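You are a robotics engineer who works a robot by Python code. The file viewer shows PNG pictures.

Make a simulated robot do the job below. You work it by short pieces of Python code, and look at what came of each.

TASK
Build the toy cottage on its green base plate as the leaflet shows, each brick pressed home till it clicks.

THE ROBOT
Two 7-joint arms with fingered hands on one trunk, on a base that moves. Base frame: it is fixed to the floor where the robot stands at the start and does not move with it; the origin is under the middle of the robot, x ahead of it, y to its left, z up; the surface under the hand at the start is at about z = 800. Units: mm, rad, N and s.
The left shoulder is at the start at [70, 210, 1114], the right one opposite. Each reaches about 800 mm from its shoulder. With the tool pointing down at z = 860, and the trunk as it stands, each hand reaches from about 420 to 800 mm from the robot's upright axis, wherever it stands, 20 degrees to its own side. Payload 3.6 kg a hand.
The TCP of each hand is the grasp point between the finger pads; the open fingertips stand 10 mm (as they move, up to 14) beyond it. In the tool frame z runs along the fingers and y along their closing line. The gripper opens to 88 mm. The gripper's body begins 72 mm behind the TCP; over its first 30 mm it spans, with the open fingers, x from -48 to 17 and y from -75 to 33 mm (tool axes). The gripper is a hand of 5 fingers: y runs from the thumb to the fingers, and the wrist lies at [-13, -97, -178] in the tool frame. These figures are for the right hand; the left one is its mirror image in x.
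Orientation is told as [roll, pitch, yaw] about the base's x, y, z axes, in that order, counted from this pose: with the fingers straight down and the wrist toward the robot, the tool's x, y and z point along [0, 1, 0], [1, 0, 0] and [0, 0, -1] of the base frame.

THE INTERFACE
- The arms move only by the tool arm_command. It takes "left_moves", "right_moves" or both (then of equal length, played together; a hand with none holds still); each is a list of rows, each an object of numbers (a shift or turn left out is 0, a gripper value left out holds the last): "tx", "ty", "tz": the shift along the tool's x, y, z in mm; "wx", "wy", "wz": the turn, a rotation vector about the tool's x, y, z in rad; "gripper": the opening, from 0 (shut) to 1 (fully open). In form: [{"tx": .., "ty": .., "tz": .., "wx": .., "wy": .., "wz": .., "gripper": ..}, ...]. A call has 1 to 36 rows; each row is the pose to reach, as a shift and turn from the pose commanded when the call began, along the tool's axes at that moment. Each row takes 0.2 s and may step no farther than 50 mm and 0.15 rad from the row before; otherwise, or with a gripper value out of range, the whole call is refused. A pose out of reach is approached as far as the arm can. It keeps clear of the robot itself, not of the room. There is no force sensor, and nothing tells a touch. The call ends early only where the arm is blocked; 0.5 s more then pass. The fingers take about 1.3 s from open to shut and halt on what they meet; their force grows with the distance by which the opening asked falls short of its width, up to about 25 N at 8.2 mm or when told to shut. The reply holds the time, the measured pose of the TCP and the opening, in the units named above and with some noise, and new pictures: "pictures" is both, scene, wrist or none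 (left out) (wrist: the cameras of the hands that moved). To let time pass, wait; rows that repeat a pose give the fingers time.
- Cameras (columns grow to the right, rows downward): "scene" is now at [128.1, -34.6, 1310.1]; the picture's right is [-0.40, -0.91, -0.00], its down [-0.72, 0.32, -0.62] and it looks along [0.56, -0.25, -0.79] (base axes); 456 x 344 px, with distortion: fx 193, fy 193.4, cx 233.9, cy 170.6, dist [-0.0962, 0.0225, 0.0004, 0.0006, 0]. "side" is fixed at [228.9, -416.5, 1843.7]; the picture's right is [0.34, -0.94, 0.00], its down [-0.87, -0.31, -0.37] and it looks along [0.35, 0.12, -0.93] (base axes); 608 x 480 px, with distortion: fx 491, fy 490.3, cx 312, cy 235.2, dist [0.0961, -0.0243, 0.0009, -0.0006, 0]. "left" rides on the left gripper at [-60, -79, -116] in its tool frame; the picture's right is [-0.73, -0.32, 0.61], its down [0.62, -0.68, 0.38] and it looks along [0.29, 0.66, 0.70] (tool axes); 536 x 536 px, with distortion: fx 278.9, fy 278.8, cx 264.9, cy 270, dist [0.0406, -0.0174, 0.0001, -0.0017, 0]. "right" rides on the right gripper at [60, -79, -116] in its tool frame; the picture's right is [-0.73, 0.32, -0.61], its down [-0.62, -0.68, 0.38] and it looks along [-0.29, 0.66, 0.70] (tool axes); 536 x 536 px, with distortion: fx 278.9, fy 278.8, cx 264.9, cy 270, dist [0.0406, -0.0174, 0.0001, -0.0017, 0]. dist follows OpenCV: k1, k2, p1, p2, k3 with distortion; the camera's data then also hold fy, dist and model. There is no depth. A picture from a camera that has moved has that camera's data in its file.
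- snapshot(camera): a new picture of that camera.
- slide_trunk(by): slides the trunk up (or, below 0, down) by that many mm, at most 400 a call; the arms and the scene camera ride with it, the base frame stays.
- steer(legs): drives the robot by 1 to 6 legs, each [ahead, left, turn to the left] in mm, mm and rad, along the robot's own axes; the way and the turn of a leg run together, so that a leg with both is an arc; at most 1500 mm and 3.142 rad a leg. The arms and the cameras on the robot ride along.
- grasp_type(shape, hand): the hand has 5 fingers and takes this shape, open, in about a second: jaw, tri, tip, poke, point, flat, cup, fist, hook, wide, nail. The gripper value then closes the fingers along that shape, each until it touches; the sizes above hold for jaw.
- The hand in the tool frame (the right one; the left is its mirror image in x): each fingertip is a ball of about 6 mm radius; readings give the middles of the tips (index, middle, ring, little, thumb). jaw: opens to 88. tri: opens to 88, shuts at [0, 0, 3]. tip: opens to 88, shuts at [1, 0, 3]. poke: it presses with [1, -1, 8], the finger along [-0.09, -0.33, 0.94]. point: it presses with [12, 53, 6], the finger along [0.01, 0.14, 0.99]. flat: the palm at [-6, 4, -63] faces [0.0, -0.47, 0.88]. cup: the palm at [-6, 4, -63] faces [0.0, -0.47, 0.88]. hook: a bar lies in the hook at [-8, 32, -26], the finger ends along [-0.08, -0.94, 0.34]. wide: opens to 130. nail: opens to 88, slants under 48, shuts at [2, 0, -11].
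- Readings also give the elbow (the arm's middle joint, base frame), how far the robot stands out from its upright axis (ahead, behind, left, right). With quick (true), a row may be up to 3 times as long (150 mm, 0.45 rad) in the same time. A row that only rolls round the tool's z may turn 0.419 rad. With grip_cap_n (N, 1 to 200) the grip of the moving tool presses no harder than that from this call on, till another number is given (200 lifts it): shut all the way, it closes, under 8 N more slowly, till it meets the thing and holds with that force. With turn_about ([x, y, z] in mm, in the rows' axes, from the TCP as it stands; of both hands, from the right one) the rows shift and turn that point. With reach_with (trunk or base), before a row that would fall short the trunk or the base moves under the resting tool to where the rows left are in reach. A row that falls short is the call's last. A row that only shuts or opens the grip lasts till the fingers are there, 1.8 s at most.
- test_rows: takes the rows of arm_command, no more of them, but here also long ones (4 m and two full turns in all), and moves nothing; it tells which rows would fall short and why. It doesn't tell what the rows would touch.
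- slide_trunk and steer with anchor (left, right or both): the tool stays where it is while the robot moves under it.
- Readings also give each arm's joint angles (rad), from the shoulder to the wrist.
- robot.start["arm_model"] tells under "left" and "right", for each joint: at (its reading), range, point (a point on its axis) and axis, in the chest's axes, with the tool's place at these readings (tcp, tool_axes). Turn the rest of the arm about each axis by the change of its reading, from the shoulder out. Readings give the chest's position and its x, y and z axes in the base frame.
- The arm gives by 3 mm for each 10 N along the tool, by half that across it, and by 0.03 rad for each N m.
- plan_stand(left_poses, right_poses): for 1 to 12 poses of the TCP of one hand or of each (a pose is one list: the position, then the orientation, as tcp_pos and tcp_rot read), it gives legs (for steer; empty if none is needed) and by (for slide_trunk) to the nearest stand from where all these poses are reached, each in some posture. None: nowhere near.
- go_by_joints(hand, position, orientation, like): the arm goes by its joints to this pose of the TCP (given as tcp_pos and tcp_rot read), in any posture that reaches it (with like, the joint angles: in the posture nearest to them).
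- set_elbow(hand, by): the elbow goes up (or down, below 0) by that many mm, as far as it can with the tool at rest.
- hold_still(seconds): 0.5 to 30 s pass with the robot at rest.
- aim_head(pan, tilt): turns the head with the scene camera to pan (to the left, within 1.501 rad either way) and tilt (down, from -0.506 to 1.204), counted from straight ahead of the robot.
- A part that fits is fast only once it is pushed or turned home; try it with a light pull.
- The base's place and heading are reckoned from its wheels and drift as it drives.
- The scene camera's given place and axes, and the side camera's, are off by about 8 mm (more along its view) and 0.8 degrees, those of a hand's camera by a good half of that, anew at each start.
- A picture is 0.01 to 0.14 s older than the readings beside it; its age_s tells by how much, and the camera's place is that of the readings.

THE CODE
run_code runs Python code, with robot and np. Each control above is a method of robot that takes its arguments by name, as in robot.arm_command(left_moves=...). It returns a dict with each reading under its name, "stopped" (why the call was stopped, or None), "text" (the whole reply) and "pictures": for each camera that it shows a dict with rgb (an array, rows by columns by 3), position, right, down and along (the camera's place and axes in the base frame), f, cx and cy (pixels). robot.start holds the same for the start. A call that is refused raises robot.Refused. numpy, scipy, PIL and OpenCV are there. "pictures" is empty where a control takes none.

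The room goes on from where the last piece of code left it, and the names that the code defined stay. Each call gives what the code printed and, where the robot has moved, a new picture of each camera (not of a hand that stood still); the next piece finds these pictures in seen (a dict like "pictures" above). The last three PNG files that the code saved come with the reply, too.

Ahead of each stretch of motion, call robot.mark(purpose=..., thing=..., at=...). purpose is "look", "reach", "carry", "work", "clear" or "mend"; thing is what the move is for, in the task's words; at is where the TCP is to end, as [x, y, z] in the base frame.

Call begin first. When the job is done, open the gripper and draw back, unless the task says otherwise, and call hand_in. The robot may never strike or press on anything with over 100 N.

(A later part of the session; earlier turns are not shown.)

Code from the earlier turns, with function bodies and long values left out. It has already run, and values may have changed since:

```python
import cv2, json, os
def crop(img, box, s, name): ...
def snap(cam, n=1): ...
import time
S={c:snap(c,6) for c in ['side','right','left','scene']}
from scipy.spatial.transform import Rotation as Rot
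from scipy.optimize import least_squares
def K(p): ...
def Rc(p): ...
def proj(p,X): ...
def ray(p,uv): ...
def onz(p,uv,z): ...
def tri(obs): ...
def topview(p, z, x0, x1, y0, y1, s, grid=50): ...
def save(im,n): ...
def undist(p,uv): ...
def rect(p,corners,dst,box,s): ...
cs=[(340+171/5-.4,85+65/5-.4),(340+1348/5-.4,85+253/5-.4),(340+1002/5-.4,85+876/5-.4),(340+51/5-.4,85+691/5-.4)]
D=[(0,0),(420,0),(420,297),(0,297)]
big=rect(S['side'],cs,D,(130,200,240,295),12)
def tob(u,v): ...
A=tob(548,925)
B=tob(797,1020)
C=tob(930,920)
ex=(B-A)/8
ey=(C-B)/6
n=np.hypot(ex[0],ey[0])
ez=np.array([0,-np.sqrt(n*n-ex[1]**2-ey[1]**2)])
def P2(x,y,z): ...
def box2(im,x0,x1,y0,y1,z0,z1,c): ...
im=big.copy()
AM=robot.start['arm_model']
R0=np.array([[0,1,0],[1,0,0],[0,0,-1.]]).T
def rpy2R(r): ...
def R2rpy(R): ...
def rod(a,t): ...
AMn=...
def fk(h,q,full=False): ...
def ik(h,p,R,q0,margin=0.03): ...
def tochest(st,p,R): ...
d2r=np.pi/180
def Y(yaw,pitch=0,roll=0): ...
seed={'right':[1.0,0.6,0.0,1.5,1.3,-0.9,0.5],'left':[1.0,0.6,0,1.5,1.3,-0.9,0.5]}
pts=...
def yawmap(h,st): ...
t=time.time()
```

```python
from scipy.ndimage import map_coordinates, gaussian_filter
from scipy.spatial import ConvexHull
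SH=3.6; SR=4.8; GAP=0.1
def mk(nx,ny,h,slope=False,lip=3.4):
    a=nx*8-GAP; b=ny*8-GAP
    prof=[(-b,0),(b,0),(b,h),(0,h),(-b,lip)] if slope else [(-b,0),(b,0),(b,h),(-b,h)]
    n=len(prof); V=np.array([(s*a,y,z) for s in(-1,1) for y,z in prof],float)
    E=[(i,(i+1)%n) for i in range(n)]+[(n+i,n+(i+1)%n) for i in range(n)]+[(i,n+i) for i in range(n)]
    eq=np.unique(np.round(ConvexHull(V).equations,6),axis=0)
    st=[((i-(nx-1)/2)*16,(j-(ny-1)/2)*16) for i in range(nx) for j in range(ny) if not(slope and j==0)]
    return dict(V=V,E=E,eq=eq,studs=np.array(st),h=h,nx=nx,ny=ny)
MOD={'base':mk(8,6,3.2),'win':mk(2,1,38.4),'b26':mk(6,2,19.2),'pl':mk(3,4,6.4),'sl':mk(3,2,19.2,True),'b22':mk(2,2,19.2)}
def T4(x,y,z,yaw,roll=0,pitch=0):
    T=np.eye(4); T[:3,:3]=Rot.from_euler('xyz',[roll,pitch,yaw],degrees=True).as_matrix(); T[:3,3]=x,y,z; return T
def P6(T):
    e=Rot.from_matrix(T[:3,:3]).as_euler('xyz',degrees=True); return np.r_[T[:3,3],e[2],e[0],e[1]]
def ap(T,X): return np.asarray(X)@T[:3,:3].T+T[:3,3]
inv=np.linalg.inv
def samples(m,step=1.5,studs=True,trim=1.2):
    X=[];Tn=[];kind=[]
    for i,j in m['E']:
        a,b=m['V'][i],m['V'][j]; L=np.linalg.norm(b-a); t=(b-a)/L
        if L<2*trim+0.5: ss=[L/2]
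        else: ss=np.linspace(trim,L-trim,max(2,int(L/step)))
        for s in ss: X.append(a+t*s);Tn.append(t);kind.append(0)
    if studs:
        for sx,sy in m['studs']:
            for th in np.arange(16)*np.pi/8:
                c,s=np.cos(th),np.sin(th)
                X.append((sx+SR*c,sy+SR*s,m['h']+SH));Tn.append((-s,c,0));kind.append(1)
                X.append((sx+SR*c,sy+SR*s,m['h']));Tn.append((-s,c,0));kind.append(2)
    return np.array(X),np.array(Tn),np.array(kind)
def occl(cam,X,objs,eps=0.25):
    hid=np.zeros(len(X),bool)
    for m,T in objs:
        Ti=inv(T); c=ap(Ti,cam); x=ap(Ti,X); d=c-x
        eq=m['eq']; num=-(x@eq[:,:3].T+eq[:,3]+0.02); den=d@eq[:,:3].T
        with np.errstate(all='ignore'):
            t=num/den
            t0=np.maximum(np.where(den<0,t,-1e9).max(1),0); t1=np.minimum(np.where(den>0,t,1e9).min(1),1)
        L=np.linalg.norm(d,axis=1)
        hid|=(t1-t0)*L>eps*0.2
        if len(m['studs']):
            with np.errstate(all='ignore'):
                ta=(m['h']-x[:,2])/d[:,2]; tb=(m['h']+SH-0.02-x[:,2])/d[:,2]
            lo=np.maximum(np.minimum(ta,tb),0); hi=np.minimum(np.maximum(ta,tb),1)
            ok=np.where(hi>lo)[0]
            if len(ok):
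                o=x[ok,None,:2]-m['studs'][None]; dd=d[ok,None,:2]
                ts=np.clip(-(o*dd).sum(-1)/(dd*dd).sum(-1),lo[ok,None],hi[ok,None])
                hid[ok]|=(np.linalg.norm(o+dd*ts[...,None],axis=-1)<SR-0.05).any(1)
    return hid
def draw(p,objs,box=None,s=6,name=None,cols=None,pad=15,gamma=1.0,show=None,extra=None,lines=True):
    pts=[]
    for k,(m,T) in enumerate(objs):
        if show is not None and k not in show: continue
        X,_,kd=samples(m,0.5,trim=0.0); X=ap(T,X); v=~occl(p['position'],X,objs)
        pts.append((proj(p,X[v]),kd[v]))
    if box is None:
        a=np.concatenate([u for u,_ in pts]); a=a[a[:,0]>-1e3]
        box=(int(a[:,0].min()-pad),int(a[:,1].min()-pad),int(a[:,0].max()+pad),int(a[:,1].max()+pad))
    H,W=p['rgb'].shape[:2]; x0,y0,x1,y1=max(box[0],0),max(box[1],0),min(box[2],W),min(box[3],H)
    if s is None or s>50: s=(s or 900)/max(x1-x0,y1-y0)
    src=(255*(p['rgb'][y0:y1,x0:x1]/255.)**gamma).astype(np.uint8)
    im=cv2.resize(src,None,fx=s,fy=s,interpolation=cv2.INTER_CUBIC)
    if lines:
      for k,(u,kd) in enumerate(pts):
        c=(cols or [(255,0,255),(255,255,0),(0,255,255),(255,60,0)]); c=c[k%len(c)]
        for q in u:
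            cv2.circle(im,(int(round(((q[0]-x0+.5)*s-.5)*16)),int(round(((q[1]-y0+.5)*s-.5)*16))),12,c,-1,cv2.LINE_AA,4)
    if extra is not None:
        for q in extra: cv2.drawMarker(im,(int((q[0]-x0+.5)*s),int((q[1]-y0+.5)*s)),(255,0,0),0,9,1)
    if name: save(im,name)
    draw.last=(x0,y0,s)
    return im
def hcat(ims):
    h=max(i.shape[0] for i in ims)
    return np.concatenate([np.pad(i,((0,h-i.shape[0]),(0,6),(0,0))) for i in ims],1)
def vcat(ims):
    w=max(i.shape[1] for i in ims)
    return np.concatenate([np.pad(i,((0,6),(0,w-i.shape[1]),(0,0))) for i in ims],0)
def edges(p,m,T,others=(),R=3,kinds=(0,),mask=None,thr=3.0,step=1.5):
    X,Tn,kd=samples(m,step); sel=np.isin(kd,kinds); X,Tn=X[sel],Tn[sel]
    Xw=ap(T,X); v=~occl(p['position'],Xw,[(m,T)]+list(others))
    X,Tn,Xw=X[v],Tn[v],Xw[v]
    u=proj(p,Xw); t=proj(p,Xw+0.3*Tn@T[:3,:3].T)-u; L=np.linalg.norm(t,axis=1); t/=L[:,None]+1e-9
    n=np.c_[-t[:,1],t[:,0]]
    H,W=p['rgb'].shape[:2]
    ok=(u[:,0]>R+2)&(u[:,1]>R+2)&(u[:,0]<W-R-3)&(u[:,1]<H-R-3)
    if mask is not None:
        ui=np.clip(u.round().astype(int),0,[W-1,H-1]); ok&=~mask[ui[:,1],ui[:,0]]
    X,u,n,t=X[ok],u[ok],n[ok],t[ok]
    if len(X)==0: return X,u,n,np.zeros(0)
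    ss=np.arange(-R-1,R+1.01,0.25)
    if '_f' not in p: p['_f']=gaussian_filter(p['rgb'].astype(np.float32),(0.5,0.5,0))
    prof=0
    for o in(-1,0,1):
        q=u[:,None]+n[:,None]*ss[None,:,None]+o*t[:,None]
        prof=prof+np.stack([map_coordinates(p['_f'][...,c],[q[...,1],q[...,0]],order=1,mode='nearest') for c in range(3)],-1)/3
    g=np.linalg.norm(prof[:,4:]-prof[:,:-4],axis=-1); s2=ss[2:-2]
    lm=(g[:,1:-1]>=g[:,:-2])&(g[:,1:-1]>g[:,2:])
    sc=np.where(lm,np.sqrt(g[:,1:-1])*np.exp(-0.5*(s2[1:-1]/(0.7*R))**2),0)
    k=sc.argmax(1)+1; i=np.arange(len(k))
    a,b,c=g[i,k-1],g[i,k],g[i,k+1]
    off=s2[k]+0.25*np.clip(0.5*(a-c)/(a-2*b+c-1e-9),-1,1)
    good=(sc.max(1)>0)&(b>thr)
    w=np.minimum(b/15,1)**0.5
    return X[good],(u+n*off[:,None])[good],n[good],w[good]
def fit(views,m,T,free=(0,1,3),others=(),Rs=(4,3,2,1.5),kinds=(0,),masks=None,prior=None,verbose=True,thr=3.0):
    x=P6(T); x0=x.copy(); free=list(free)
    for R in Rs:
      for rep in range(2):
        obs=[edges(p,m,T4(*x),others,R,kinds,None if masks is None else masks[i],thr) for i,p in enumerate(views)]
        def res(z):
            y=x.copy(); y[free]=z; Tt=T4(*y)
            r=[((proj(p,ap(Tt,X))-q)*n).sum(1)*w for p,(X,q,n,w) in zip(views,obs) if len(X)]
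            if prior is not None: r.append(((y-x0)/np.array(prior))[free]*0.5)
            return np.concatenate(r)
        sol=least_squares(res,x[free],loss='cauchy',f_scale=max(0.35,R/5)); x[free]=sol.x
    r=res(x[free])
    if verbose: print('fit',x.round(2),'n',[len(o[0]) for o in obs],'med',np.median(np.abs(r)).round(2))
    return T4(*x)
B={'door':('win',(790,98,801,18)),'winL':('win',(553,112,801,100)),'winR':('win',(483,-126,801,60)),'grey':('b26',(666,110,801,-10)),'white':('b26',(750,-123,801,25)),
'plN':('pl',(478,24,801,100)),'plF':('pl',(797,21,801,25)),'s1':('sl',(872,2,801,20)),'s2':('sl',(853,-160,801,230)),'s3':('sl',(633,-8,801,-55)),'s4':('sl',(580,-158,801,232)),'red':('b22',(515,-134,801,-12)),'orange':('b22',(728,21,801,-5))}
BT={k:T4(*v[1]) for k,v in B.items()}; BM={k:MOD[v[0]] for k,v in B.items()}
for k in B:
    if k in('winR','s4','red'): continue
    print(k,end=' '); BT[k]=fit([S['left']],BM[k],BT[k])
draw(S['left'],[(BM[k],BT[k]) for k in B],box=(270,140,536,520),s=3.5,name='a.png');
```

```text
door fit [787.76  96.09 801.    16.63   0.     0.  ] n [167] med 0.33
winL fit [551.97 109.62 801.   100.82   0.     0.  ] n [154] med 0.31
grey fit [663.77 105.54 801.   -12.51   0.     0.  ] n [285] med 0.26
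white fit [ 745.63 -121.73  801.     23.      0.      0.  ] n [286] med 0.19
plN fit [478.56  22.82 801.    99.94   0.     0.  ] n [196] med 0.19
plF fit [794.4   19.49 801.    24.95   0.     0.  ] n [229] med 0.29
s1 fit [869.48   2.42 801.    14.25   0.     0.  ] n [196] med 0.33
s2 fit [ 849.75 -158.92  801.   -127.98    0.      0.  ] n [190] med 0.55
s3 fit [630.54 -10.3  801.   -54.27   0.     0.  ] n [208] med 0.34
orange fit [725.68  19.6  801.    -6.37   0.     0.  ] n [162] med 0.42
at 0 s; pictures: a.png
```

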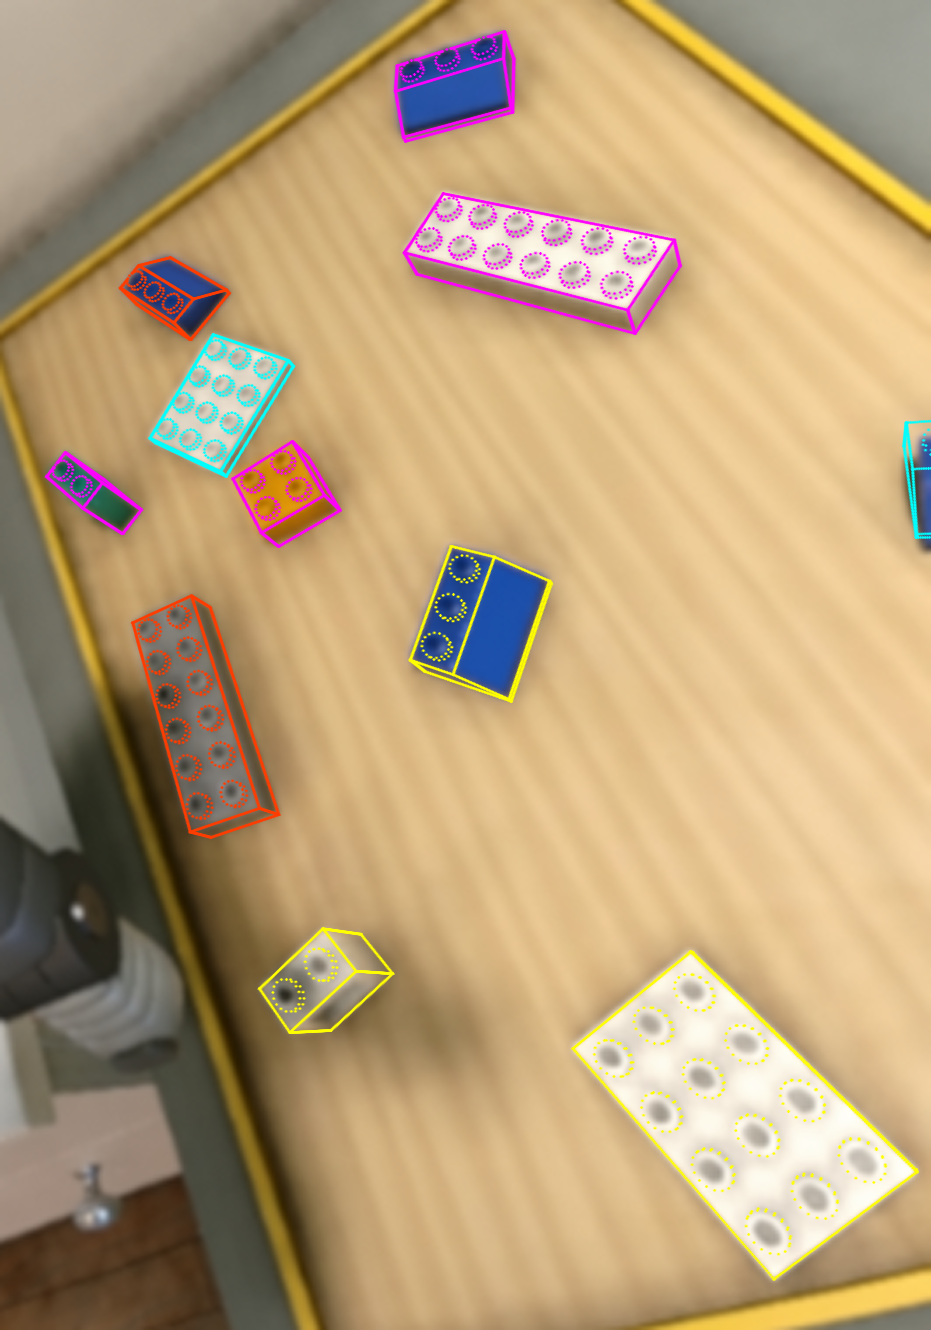

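```python
BM['base']=MOD['base']; BT['base']=T4(456,-433,799,-96.5)
PER={'left':{k:BT[k] for k in B if k not in('winR','s4','red')}}
PER['right']={}
for k in ['white','plF','s1','s2','s4','orange']:
    x=P6(BT[k]); x[:2]+=(3,-1) if k!='s4' else (-2,-1)
    print(k,end=' '); PER['right'][k]=fit([S['right']],BM[k],T4(*x))
mk_r=np.zeros((536,536),bool); cv2.fillPoly(mk_r.view(np.uint8),[np.array([(196,425),(205,392),(225,368),(270,330),(300,400),(240,428),(215,440)])],1)
PER['right']['base']=fit([S['right']],BM['base'],BT['base'],masks=[mk_r])
PER['side']={}
for k in B:
    x=P6(BT[k]); x[0]+=21 if x[0]>600 else 19; x[1]+=2 if x[1]>-100 else 5
    if k in('winR','red'): x[0]=x[0]-12+(0 if k=='winR' else 5)
    print(k,end=' '); PER['side'][k]=fit([S['side']],BM[k],T4(*x),Rs=(3,2,1.5))
a=draw(S['side'],[(BM[k],PER['side'][k]) for k in B],box=(120,80,330,290),s=5,name='a.png')
b=draw(S['right'],[(BM[k],T) for k,T in PER['right'].items()],box=(0,0,260,480),s=3,name='b.png')
```

```text
white fit [ 742.3  -126.04  801.     22.58    0.      0.  ] n [189] med 0.28
plF fit [795.37  16.05 801.    24.95   0.     0.  ] n [186] med 0.26
s1 fit [ 8.6976e+02 -1.9000e-01  8.0100e+02  1.2620e+01  0.0000e+00  0.0000e+00] n [129] med 0.47
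s2 fit [ 845.69 -166.83  801.   -131.8     0.      0.  ] n [192] med 0.42
s4 fit [ 576.26 -162.88  801.   -129.72    0.      0.  ] n [209] med 0.28
orange fit [724.17  15.48 801.    -9.66   0.     0.  ] n [120] med 0.31
fit [ 456.19 -434.15  799.    -98.54    0.      0.  ] n [374] med 0.35
door fit [809.11  95.79 801.    18.98   0.     0.  ] n [165] med 0.22
winL fit [570.95 108.7  801.    99.97   0.     0.  ] n [166] med 0.31
winR fit [ 490.27 -119.88  801.     57.16    0.      0.  ] n [159] med 0.33
grey fit [683.91 105.32 801.   -12.15   0.     0.  ] n [286] med 0.2
white fit [ 766.95 -122.82  801.     22.75    0.      0.  ] n [288] med 0.19
plN fit [498.81  22.45 801.   100.21   0.     0.  ] n [231] med 0.24
plF fit [816.91  20.14 801.    26.52   0.     0.  ] n [231] med 0.23
s1 fit [891.81   2.02 801.    15.53   0.     0.  ] n [194] med 0.18
s2 fit [ 873.74 -160.91  801.   -128.61    0.      0.  ] n [209] med 0.2
s3 fit [651.02 -11.03 801.   -53.79   0.     0.  ] n [209] med 0.19
s4 fit [ 594.07 -157.38  801.   -129.98    0.      0.  ] n [203] med 0.18
red fit [ 526.65 -132.15  801.    -19.61    0.      0.  ] n [161] med 0.28
orange fit [746.47  19.11 801.   -10.34   0.     0.  ] n [162] med 0.18
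at 0 s; pictures: a.png, b.png
```

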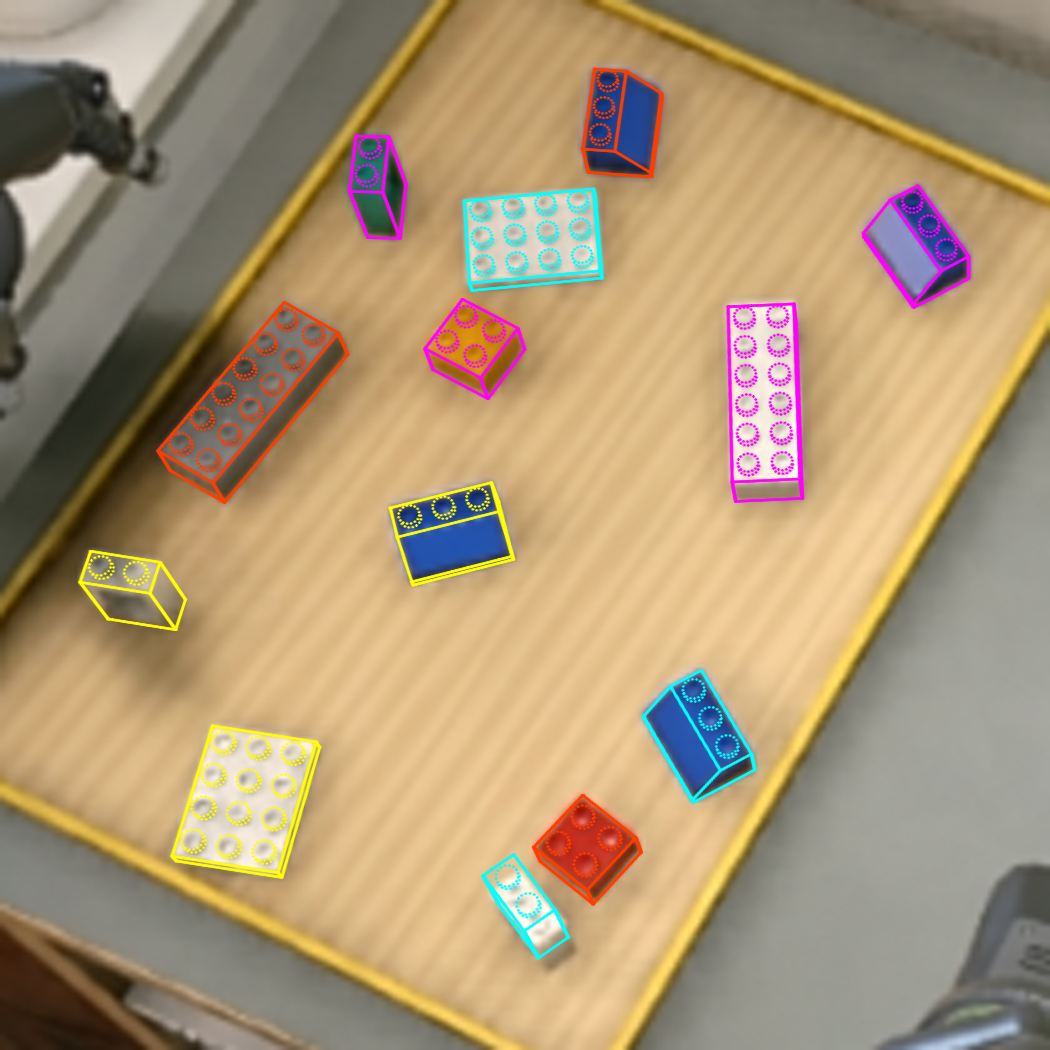

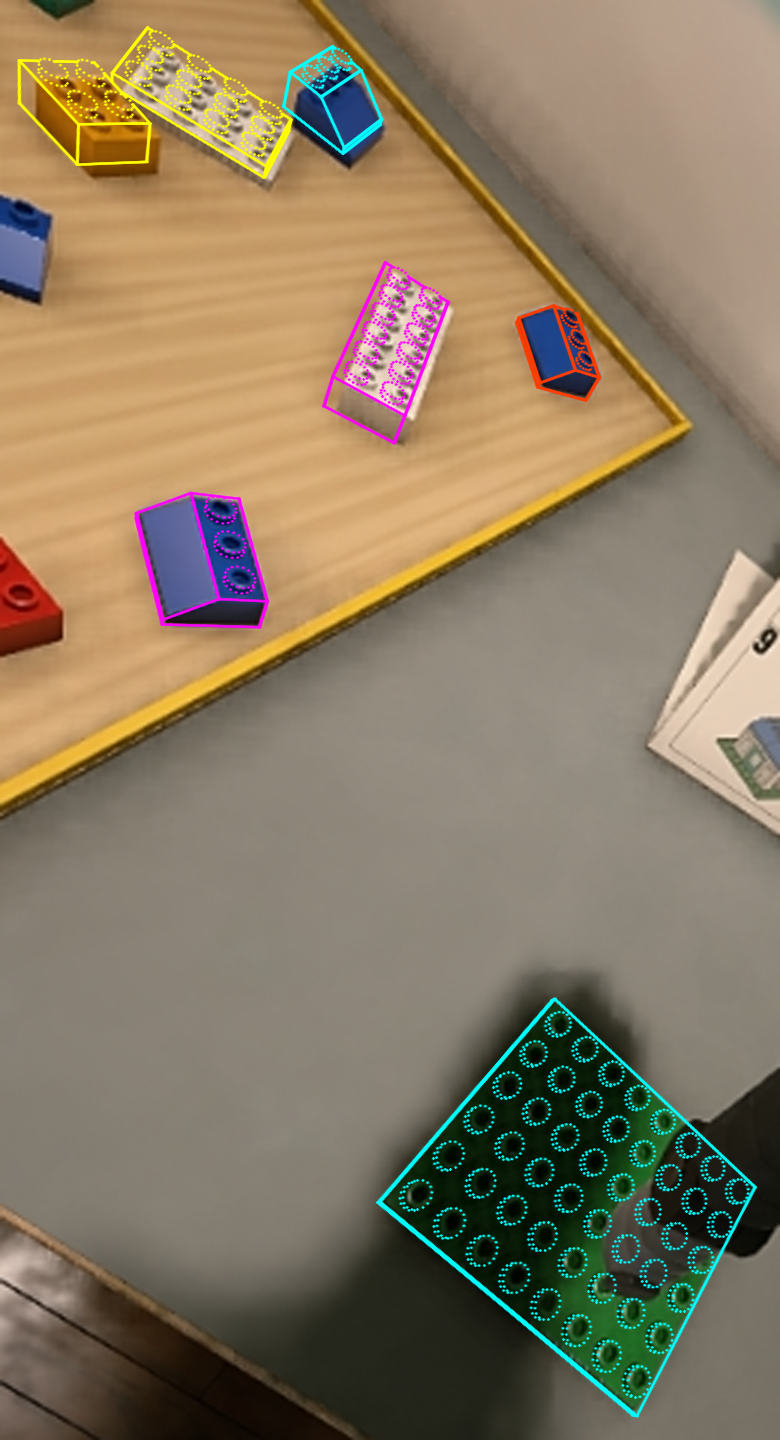

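```python
for k in ['white','plF','s1','orange']:
    x=P6(BT[k]); x[:2]+=(-6,-8)
    print(k,end=' '); PER['right'][k]=fit([S['right']],BM[k],T4(*x))
x=P6(PER['side']['winR']); x[:2]+=(-4,-4); PER['side']['winR']=fit([S['side']],BM['winR'],T4(*x),Rs=(2,1.5))
def corr(p,c):
    q=dict(p); R=Rc(p); R2=Rot.from_rotvec(np.array(c[3:6])*d2r).as_matrix()@R
    q['position']=p['position']+R.T@np.array(c[:3]); q['right'],q['down'],q['along']=R2
    return q
OBS={c:{k:edges(S[c],BM[k],T,R=1.5,step=3) for k,T in PER[c].items()} for c in PER}
names=list(B)+['base']; cams=['left','right','side']
def unpack(z):
    cc={c:z[6*i:6*i+6] for i,c in enumerate(cams)}; zf=z[18]
    Ts={k:T4(z[19+3*i],z[20+3*i],zf-(2 if k=='base' else 0),z[21+3*i]) for i,k in enumerate(names)}
    return cc,zf,Ts
def res(z):
    cc,zf,Ts=unpack(z); r=[]
    for c in cams:
        p=corr(S[c],cc[c])
        for k,(X,q,n,w) in OBS[c].items(): r.append(((proj(p,ap(Ts[k],X))-q)*n).sum(1)*w)
        s=(1 if c=='side' else .6); r.append(cc[c]/(s*np.array([5,5,8,.5,.5,.5]))*1.0)
    return np.concatenate(r)
z0=np.r_[np.zeros(18),801,np.concatenate([P6(BT[k])[[0,1,3]] for k in names])]
sol=least_squares(res,z0,loss='soft_l1',f_scale=0.7)
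cc,zf,Ts=unpack(sol.x); np.set_printoptions(suppress=True,linewidth=160)
print({c:v.round(2) for c,v in cc.items()},zf,np.median(np.abs(sol.fun)))
for k in names: print(k,P6(Ts[k]).round(1))
BT=dict(Ts); CC0=cc
a=draw(corr(S['side'],cc['side']),[(BM[k],BT[k]) for k in names],box=(120,80,410,370),s=4,name='a.png')
b=draw(corr(S['right'],cc['right']),[(BM[k],BT[k]) for k in names],box=(0,0,260,480),s=3,name='b.png')
```

```text
white fit [ 743.82 -130.04  801.     23.16    0.      0.  ] n [201] med 0.31
plF fit [788.85   8.56 801.    26.1    0.     0.  ] n [203] med 0.19
s1 fit [862.03  -9.92 801.    15.53   0.     0.  ] n [188] med 0.32
orange fit [722.97   7.83 801.    -9.22   0.     0.  ] n [147] med 0.36
fit [ 485.14 -126.74  801.     57.31    0.      0.  ] n [168] med 0.2
{'left': array([-0.74, -0.39,  5.04, -0.18, -0.38,  0.31]), 'right': array([-0.04,  1.14, -3.75, -0.29,  0.07, -0.28]), 'side': array([ 0.87, -0.01,  0.64,  0.77,  0.29,  0.08])} 798.4164967280426 0.2526293317070181
door [790.5  93.4 798.4  17.8   0.    0. ]
winL [555.1 107.1 798.4 100.2   0.    0. ]
winR [ 470.3 -127.8  798.4   56.9    0.     0. ]
grey [666.8 103.  798.4 -12.4   0.    0. ]
white [ 749.5 -124.1  798.4   23.1    0.     0. ]
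plN [482.4  20.9 798.4  99.9   0.    0. ]
plF [797.5  17.7 798.4  25.7   0.    0. ]
s1 [872.   -0.2 798.4  14.9   0.    0. ]
s2 [ 854.7 -161.8  798.4 -129.1    0.     0. ]
s3 [634.2 -12.3 798.4 -54.1   0.    0. ]
s4 [ 578.2 -158.3  798.4 -129.5    0.     0. ]
red [ 511.  -133.3  798.4  -19.5    0.     0. ]
orange [729.   17.3 798.4  -8.3   0.    0. ]
base [ 455.3 -432.8  796.4  -98.7    0.     0. ]
at 0 s; pictures: a.png, b.png
```

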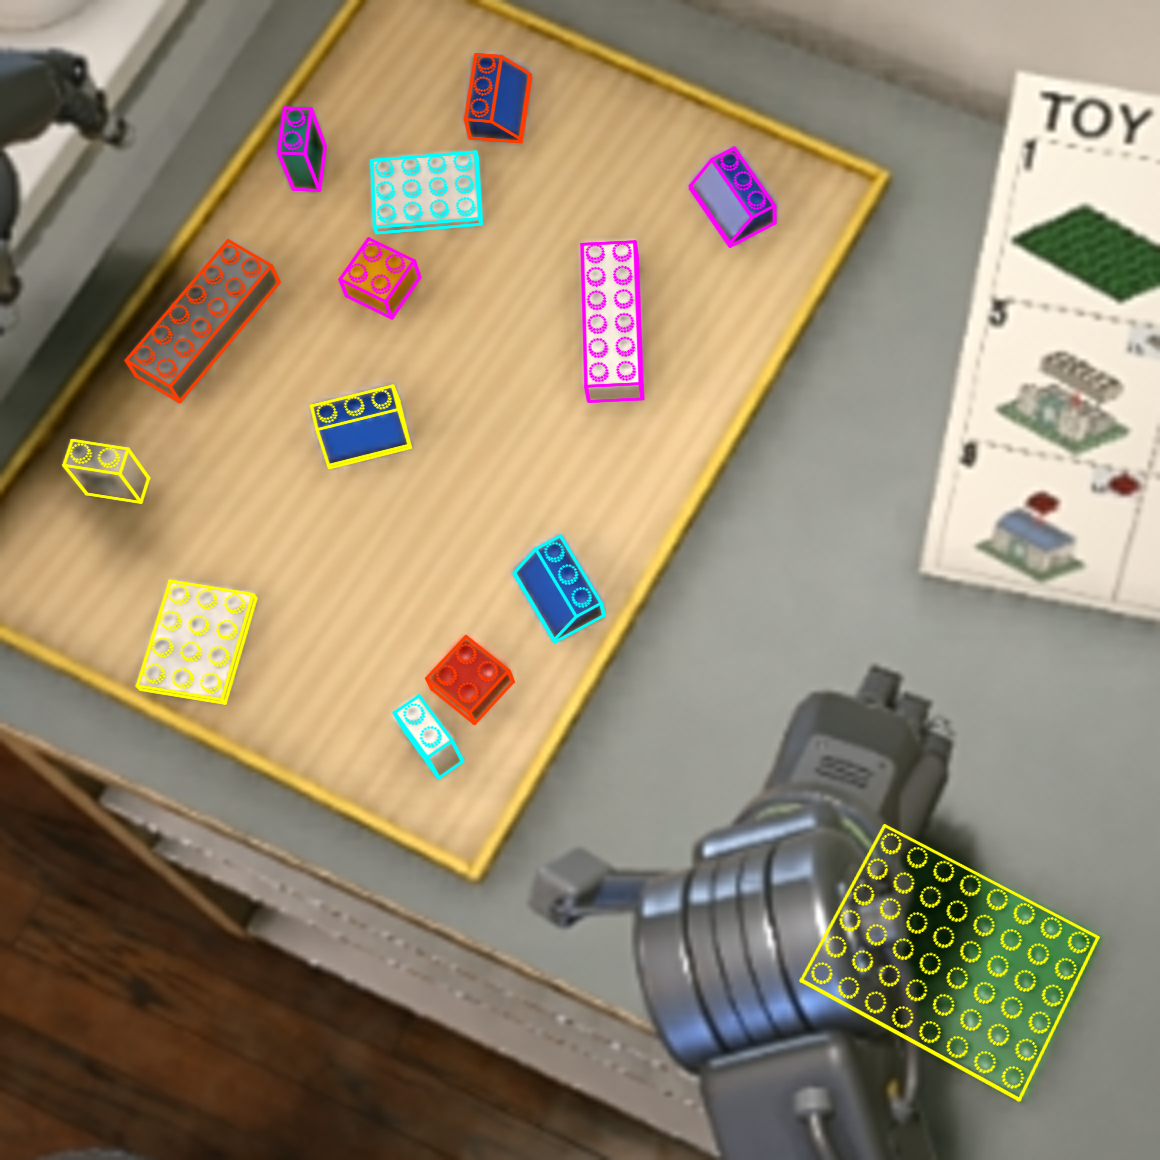

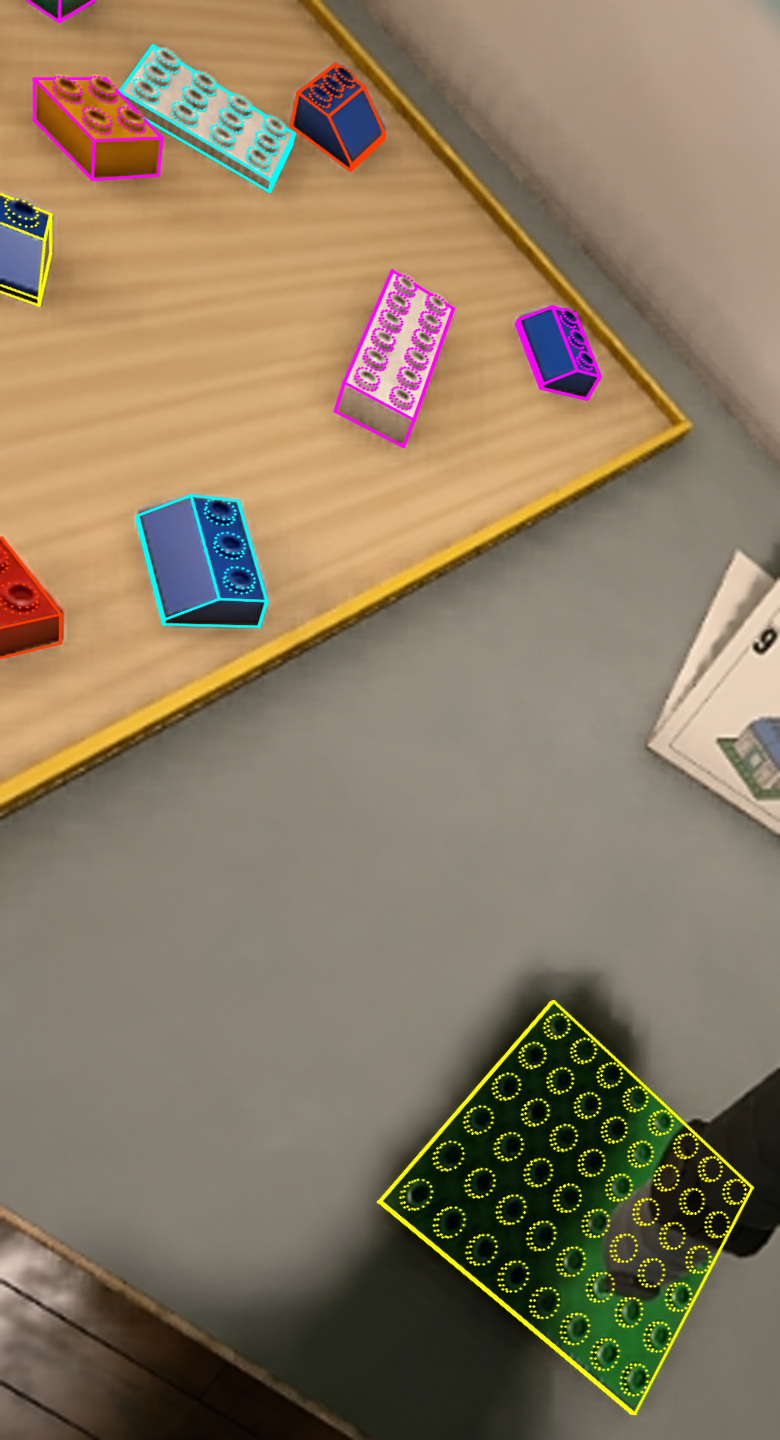

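```python
sd=corr(S['side'],CC0['side']); lf=corr(S['left'],CC0['left']); sc=S['scene']
crop(S['side']['rgb'],(0,0,260,260),4,'a.png'); crop(S['scene']['rgb'],(0,40,160,260),5,'b.png')
print('dresser back right',tri([(sd,(198,29)),(sc,(110,104))]))
print('dresser front right',tri([(sd,(103,176)),(sc,(98,188)),(lf,(279,464))]))
picks={'door':(790,93,828,-72),'winL':(555,107,828,10),'winR':(470,-128,828,-33),'grey':(667,103,810,-12),'white':(749,-124,810,23),'plN':(482,21,807,-80),'plF':(797,18,807,-64),
's1':(872,0,810,15),'s1d':(872,0,807,-75),'s2':(855,-162,810,51),'s3':(634,-12,807,-144),'s3l':(634,-12,807,-54),'s4':(578,-158,810,-129.5),'s4d':(578,-158,810,-39.5),'red':(511,-133,810,-19.5),'H0':(431,-430,830,-8.7),'H90':(470,-435,812,-98.7),'Hp':(455,-433,870,81.3),'Hm':(455,-433,870,-188.7)}
def standx(hd,y,clear=40):
    a=hd-np.arctan(-0.087)*1  # heading relative to the table normal
    a=hd+0.087
    ext=147*abs(np.cos(a))+135*abs(np.sin(a))+120
    return 396+0.087*y-ext-clear
seeds=[AMn['left']['at'],[1.0,0.6,0,1.5,1.3,-0.9,0.5],[1.5,0.8,-0.8,0.8,0.5,-0.9,0.0]]
def reach(h,st,p,yaw,seeds=seeds):
    pc,Rr=tochest(st,p,Y(yaw)); best=(None,1e9)
    for q0 in seeds:
        q,e=ik(h,pc,Rr,q0)
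        if e<best[1]: best=(q,e)
        if e<0.5: break
    return best
for hd in (-30,-45,-60,-75):
  for y in (-200,-120,-40):
    st=(standx(hd*d2r,y),y,hd*d2r,1114)
    out=[]
    for k,(x,yy,z,yaw) in picks.items():
        e=max(reach('left',st,(x,yy,z+dz),yaw)[1] for dz in (0,60))
        if e>1: out.append('%s:%d'%(k,e))
    print(hd,np.round(st[:2]),' '.join(out))
```

```text
dresser back right (array([1000.88438765,  167.09084685,  863.45564998]), [array([0.3, 0.3]), array([-0.2, -0.1])])
dresser front right (array([554.28376192, 208.04050787, 859.21845273]), [array([-5. , -0.5]), array([ 0.3, -0.5]), array([ 5.5, -5.4])])
-30 [  28. -200.] door:33 winR:29 plF:8 s1d:91 s2:28 s3:26 red:3 Hp:28 Hm:14
-30 [  35. -120.] door:2 winR:19 s1d:66 s2:42 s3:4 Hp:54 Hm:33
-30 [ 42. -40.] s1d:68 s2:63 Hp:91 Hm:59
-45 [  19. -200.] door:27 winR:44 s1d:81 s3:7 red:24 Hp:34
-45 [  26. -120.] winR:48 s1d:52 s2:11 red:20 Hp:45 Hm:12
-45 [ 33. -40.] winL:10 winR:27 s1d:40 s2:31 Hp:68 Hm:34
-60 [  24. -200.] door:28 winR:46 plN:29 s1d:58 s3:7 red:33 H0:1 Hp:79
-60 [  31. -120.] winR:68 plN:13 s1d:44 red:47 Hp:63
-60 [ 38. -40.] winL:15 winR:63 s1d:27 red:34 Hp:64 Hm:10
-75 [  41. -200.] door:38 winR:32 plN:11 plF:7 s1d:97 s3:11 red:27 H0:27 Hp:36
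-75 [  48. -120.] door:4 winR:71 s1d:32 red:58 H0:29 Hp:109
-75 [ 55. -40.] winL:5 winR:90 plN:11 s1d:9 s4d:2 red:66 Hp:12
at 0 s; pictures: a.png, b.png
```

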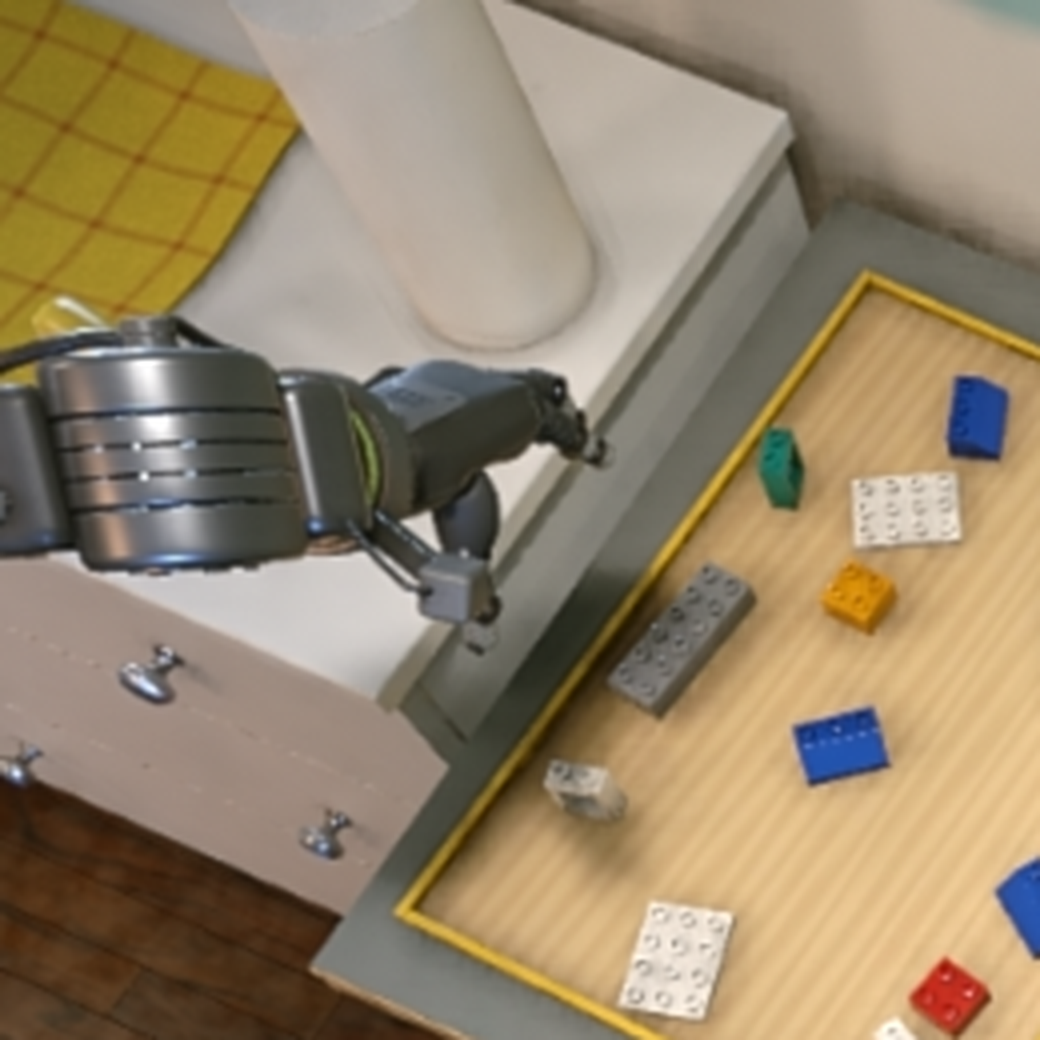

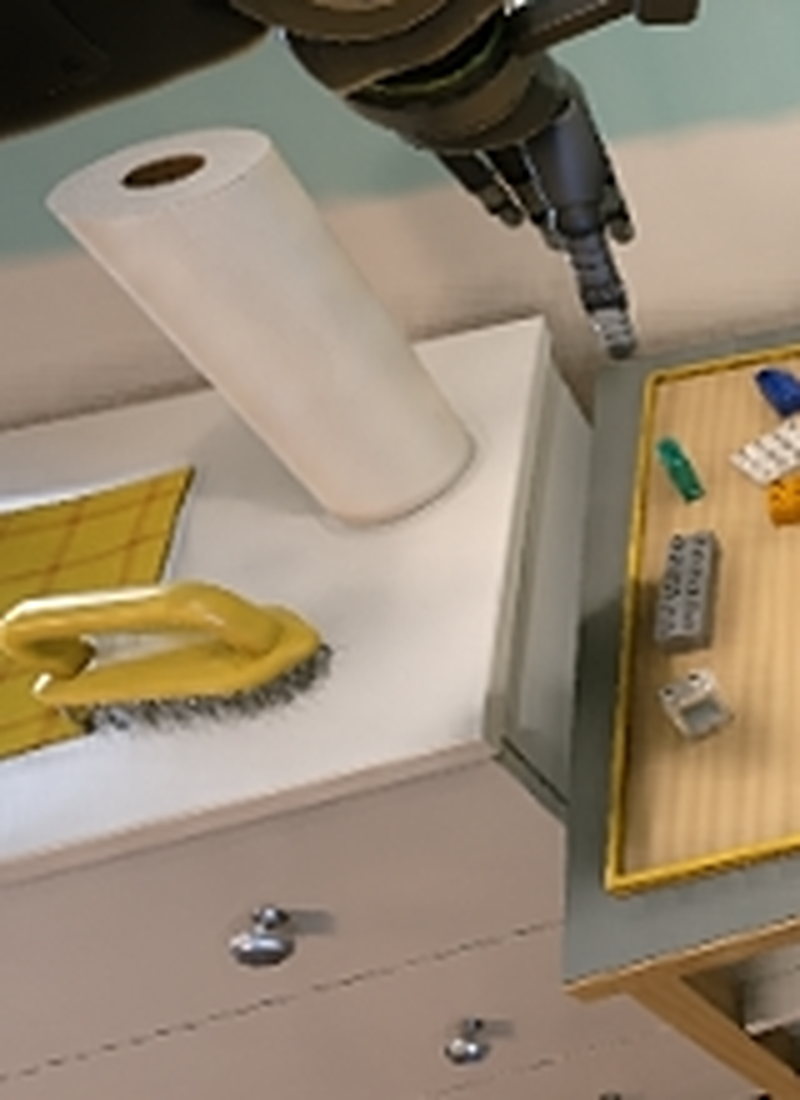

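```python
print('roll base',onz(sd,[(125,87),(148,68),(105,80)],875).round(0).tolist(), onz(sc,[(75,145),(95,131),(62,139)],875).round(0).tolist())
print('dresser corner',tri([(sd,(95,175)),(sc,(96.5,188))]))
picks['door']=(790,93,828,17.8); picks['plF48']=(797,18,807,25.7); picks['red2']=(511,-133,810,-109.5); picks['plN64']=(482,21,807,10)
picks['H0r']=(455,-433,875,-8.7)
for k in ('s1d','Hp','Hm'): picks.pop(k)
seeds2=seeds+[[0.5,1.5,-0.3,2.1,1.35,-1.3,0.6],[2.2,0.8,-1.6,2.0,1.6,-1.2,1.0]]
for hd,y in ((-35,-170),(-45,-170),(-55,-170),(-45,-220)):
  for zc in (1114,1170,1230):
    st=(standx(hd*d2r,y,35),y,hd*d2r,zc)
    out=[]
    for k,(x,yy,z,yaw) in picks.items():
        e=max(reach('left',st,(x,yy,z+dz),yaw,seeds2)[1] for dz in (0,60))
        if e>1: out.append('%s:%d'%(k,e))
    print(hd,np.round(st[:2]),zc,' '.join(out))
print(robot.plan_stand(left_poses=[[*picks[k][:3],0,0,picks[k][3]*d2r] for k in ('door','winL','winR','s1','s2','plF','plN','red','H0','H90','s3')]))
```

```text
roll base [[777.0, 250.0, 875.0], [845.0, 224.0, 875.0], [778.0, 301.0, 875.0]] [[764.0, 282.0, 875.0], [812.0, 216.0, 875.0], [821.0, 333.0, 875.0]]
dresser corner (array([552.09534538, 212.21532927, 862.11794564]), [array([0.2, 0.1]), array([-0.2, -0. ])])
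-35 [  31. -170.] 1114 winR:39 s2:18 s3:24 red:13 plN64:41
-35 [  31. -170.] 1170 winR:26 plF:3 s2:32 s3:3 plN64:23
-35 [  31. -170.] 1230 plF:23 s1:26 s2:49
-45 [  27. -170.] 1114 winR:52 red:29 plN64:43
-45 [  27. -170.] 1170 winR:38 s2:10 red:11 plN64:24
-45 [  27. -170.] 1230 winR:9 plF:27 s1:3 s2:33
-55 [  28. -170.] 1114 winR:59 plN:7 red:41 plN64:37
-55 [  28. -170.] 1170 winR:45 red:23 plN64:19
-55 [  28. -170.] 1230 winR:16 plF:26 s2:8
-45 [  22. -220.] 1114 winR:42 plF:3 s3:9 red:24 plN64:19
-45 [  22. -220.] 1170 winR:29 plF:29 s2:2 s3:4 red:7 plN64:1
-45 [  22. -220.] 1230 winR:1 plF:56 s1:22 s2:26 s3:4
{'stopped': None, 'text': 'legs: None\nby: None', 'legs': None, 'by': None, 'pictures': {}}
at 0 s; pictures: scene, side
```

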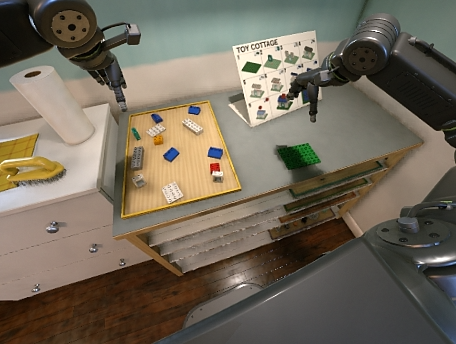

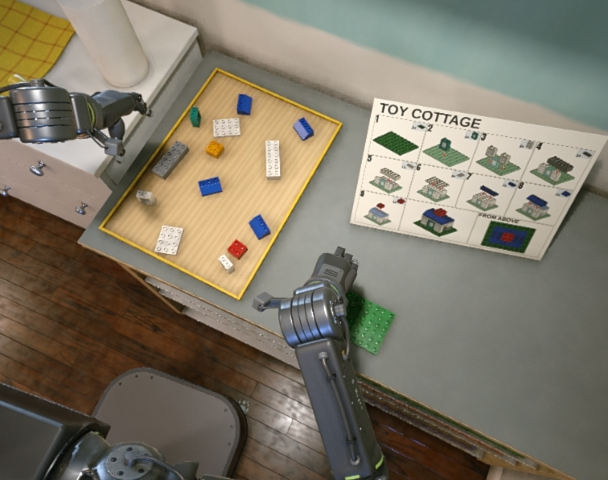

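```python
pp=[(60+a/4,300+b/4) for a,b in [(130,455),(175,365),(225,308),(290,277),(345,268),(400,280),(520,328),(650,378),(705,410),(740,460),(750,520),(735,600),(700,690)]]
for z in (100,200): print(z,onz(sd,pp,z).round(0)[:,:2].tolist())
print('shelf',tri([(sd,(60+492/4,300+53/4)),(sc,(100+330/4,130+572/4))]))
for z in (60,100,140): print(z,onz(sd,[(60+492/4,300+53/4),(60+950/4,300+275/4)],z).round(0).tolist(),onz(sc,[(100+330/4,130+572/4),(100+940/4,130+355/4)],z).round(0).tolist())
print('table edge',onz(sd,[(79,242),(200,300),(285,343),(380,388),(608,478)],796).round(0).tolist())
# observer search
CAMR=dict(pos=np.array([60,-79,-116.]),R=np.array([[-0.73,0.32,-0.61],[-0.62,-0.68,0.38],[-0.29,0.66,0.70]]))
u,s_,vt=np.linalg.svd(CAMR['R']); CAMR['R']=u@vt
def handpts(h):
    P=np.array([[5,49,2,8],[-9,50,3,8],[-23,50,0,8],[-36,48,-16,8],[0,-50,1,9],[0,-45,-30,14],[-14,45,-35,25],[0,20,-70,22],[-28,20,-70,22],[0,-40,-75,22],[-28,-30,-80,22],[-13,-50,-115,42],[-13,-97,-178,58],[60,-79,-116,24]],float)
    if h=='left': P[:,0]*=-1
    return P
Hc=np.array([455,-433,828.])
Lp=handpts('left')
Lall=np.concatenate([np.c_[np.array(p)+Lp[:,:3]@Y(y).T,Lp[:,3]] for p,y in [((431,-430,828),-8.7),((426,-462,828),-8.7),((455,-457,850),-8.7),((470,-435,812),-98.7),((470,-460,860),-98.7),((440,-455,860),-98.7),((431,-462,880),-8.7)]])
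rng=np.random.default_rng(0); cand=[]
for it in range(60000):
    az=rng.uniform(35,120)*d2r; el=rng.uniform(15,35)*d2r; dist=rng.uniform(170,240)
    d=np.array([np.cos(az)*np.cos(el),np.sin(az)*np.cos(el),-np.sin(el)]); C=Hc-d*dist
    px=np.array([rng.uniform(110,300),rng.uniform(105,330)])
    if px[0]+0.9*px[1]>375: continue
    v=np.r_[(px-[265,270])/279,1]; v/=np.linalg.norm(v); vt_=CAMR['R'].T@v
    Ra=Rot.align_vectors([d],[vt_])[0].as_matrix(); R=rod(d,rng.uniform(-np.pi,np.pi))@Ra
    p=C-R@CAMR['pos']; Hp=handpts('right'); W=p+Hp[:,:3]@R.T
    zc=(W[:,2]-Hp[:,3]).min()-798
    cl=(np.linalg.norm(W[:,None]-Lall[None,:,:3],axis=-1)-Hp[:,3:]-Lall[None,:,3]).min()
    lf_=(660-(W[:,0]+Hp[:,3])).min()
    if zc>25 and cl>40 and lf_>20: cand.append((p,R,az/d2r,el/d2r,dist,px,zc,cl))
print(len(cand))
good=[]
t=time.time()
for c in cand[:900]:
    pc,Rr=tochest((35,-175,-47*d2r,1114),c[0],c[1])
    for q0 in (AMn['right']['at'],[0.8,0.3,0,1.0,0,0,0]):
        q,e=ik('right',pc,Rr,q0,0.1)
        if e<1:
            pc2,Rr2=tochest((35,-175,-47*d2r,1260),c[0],c[1]); q2,e2=ik('right',pc2,Rr2,q,0.05)
            good.append((c,q,e2)); break
    if time.time()-t>100: break
print(len(good))
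for c,q,e2 in sorted(good,key=lambda g:g[0][4])[:30]: print(c[0].round(0),(R2rpy(c[1])/d2r).round(0),'az %.0f el %.0f d %.0f'%c[2:5],c[5].round(0),'z %.0f cl %.0f'%c[6:8],q.round(1),round(e2))
```

```text
100 [[24.0, 277.0], [97.0, 278.0], [150.0, 261.0], [190.0, 222.0], [211.0, 183.0], [217.0, 135.0], [215.0, 22.0], [215.0, -97.0], [207.0, -150.0], [182.0, -192.0], [143.0, -218.0], [85.0, -229.0], [18.0, -228.0]]
200 [[36.0, 237.0], [104.0, 238.0], [155.0, 222.0], [192.0, 186.0], [212.0, 148.0], [218.0, 103.0], [216.0, -3.0], [216.0, -115.0], [208.0, -165.0], [184.0, -205.0], [148.0, -229.0], [94.0, -240.0], [30.0, -239.0]]
shelf (array([422.83625608, 148.74549063, 109.83631637]), [array([-0.7, -2.1]), array([1.2, 0.7])])
60 [[422.0, 159.0, 60.0], [379.0, -301.0, 60.0]] [[442.0, 162.0, 60.0], [341.0, -910.0, 60.0]]
100 [[418.0, 146.0, 100.0], [376.0, -304.0, 100.0]] [[432.0, 155.0, 100.0], [334.0, -882.0, 100.0]]
140 [[414.0, 133.0, 140.0], [373.0, -306.0, 140.0]] [[421.0, 149.0, 140.0], [327.0, -854.0, 140.0]]
table edge [[413.0, 206.0, 796.0], [381.0, -100.0, 796.0], [357.0, -306.0, 796.0], [340.0, -519.0, 796.0], [338.0, -954.0, 796.0]]
4
0
at 0 s; pictures: none, as the robot has not moved
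```

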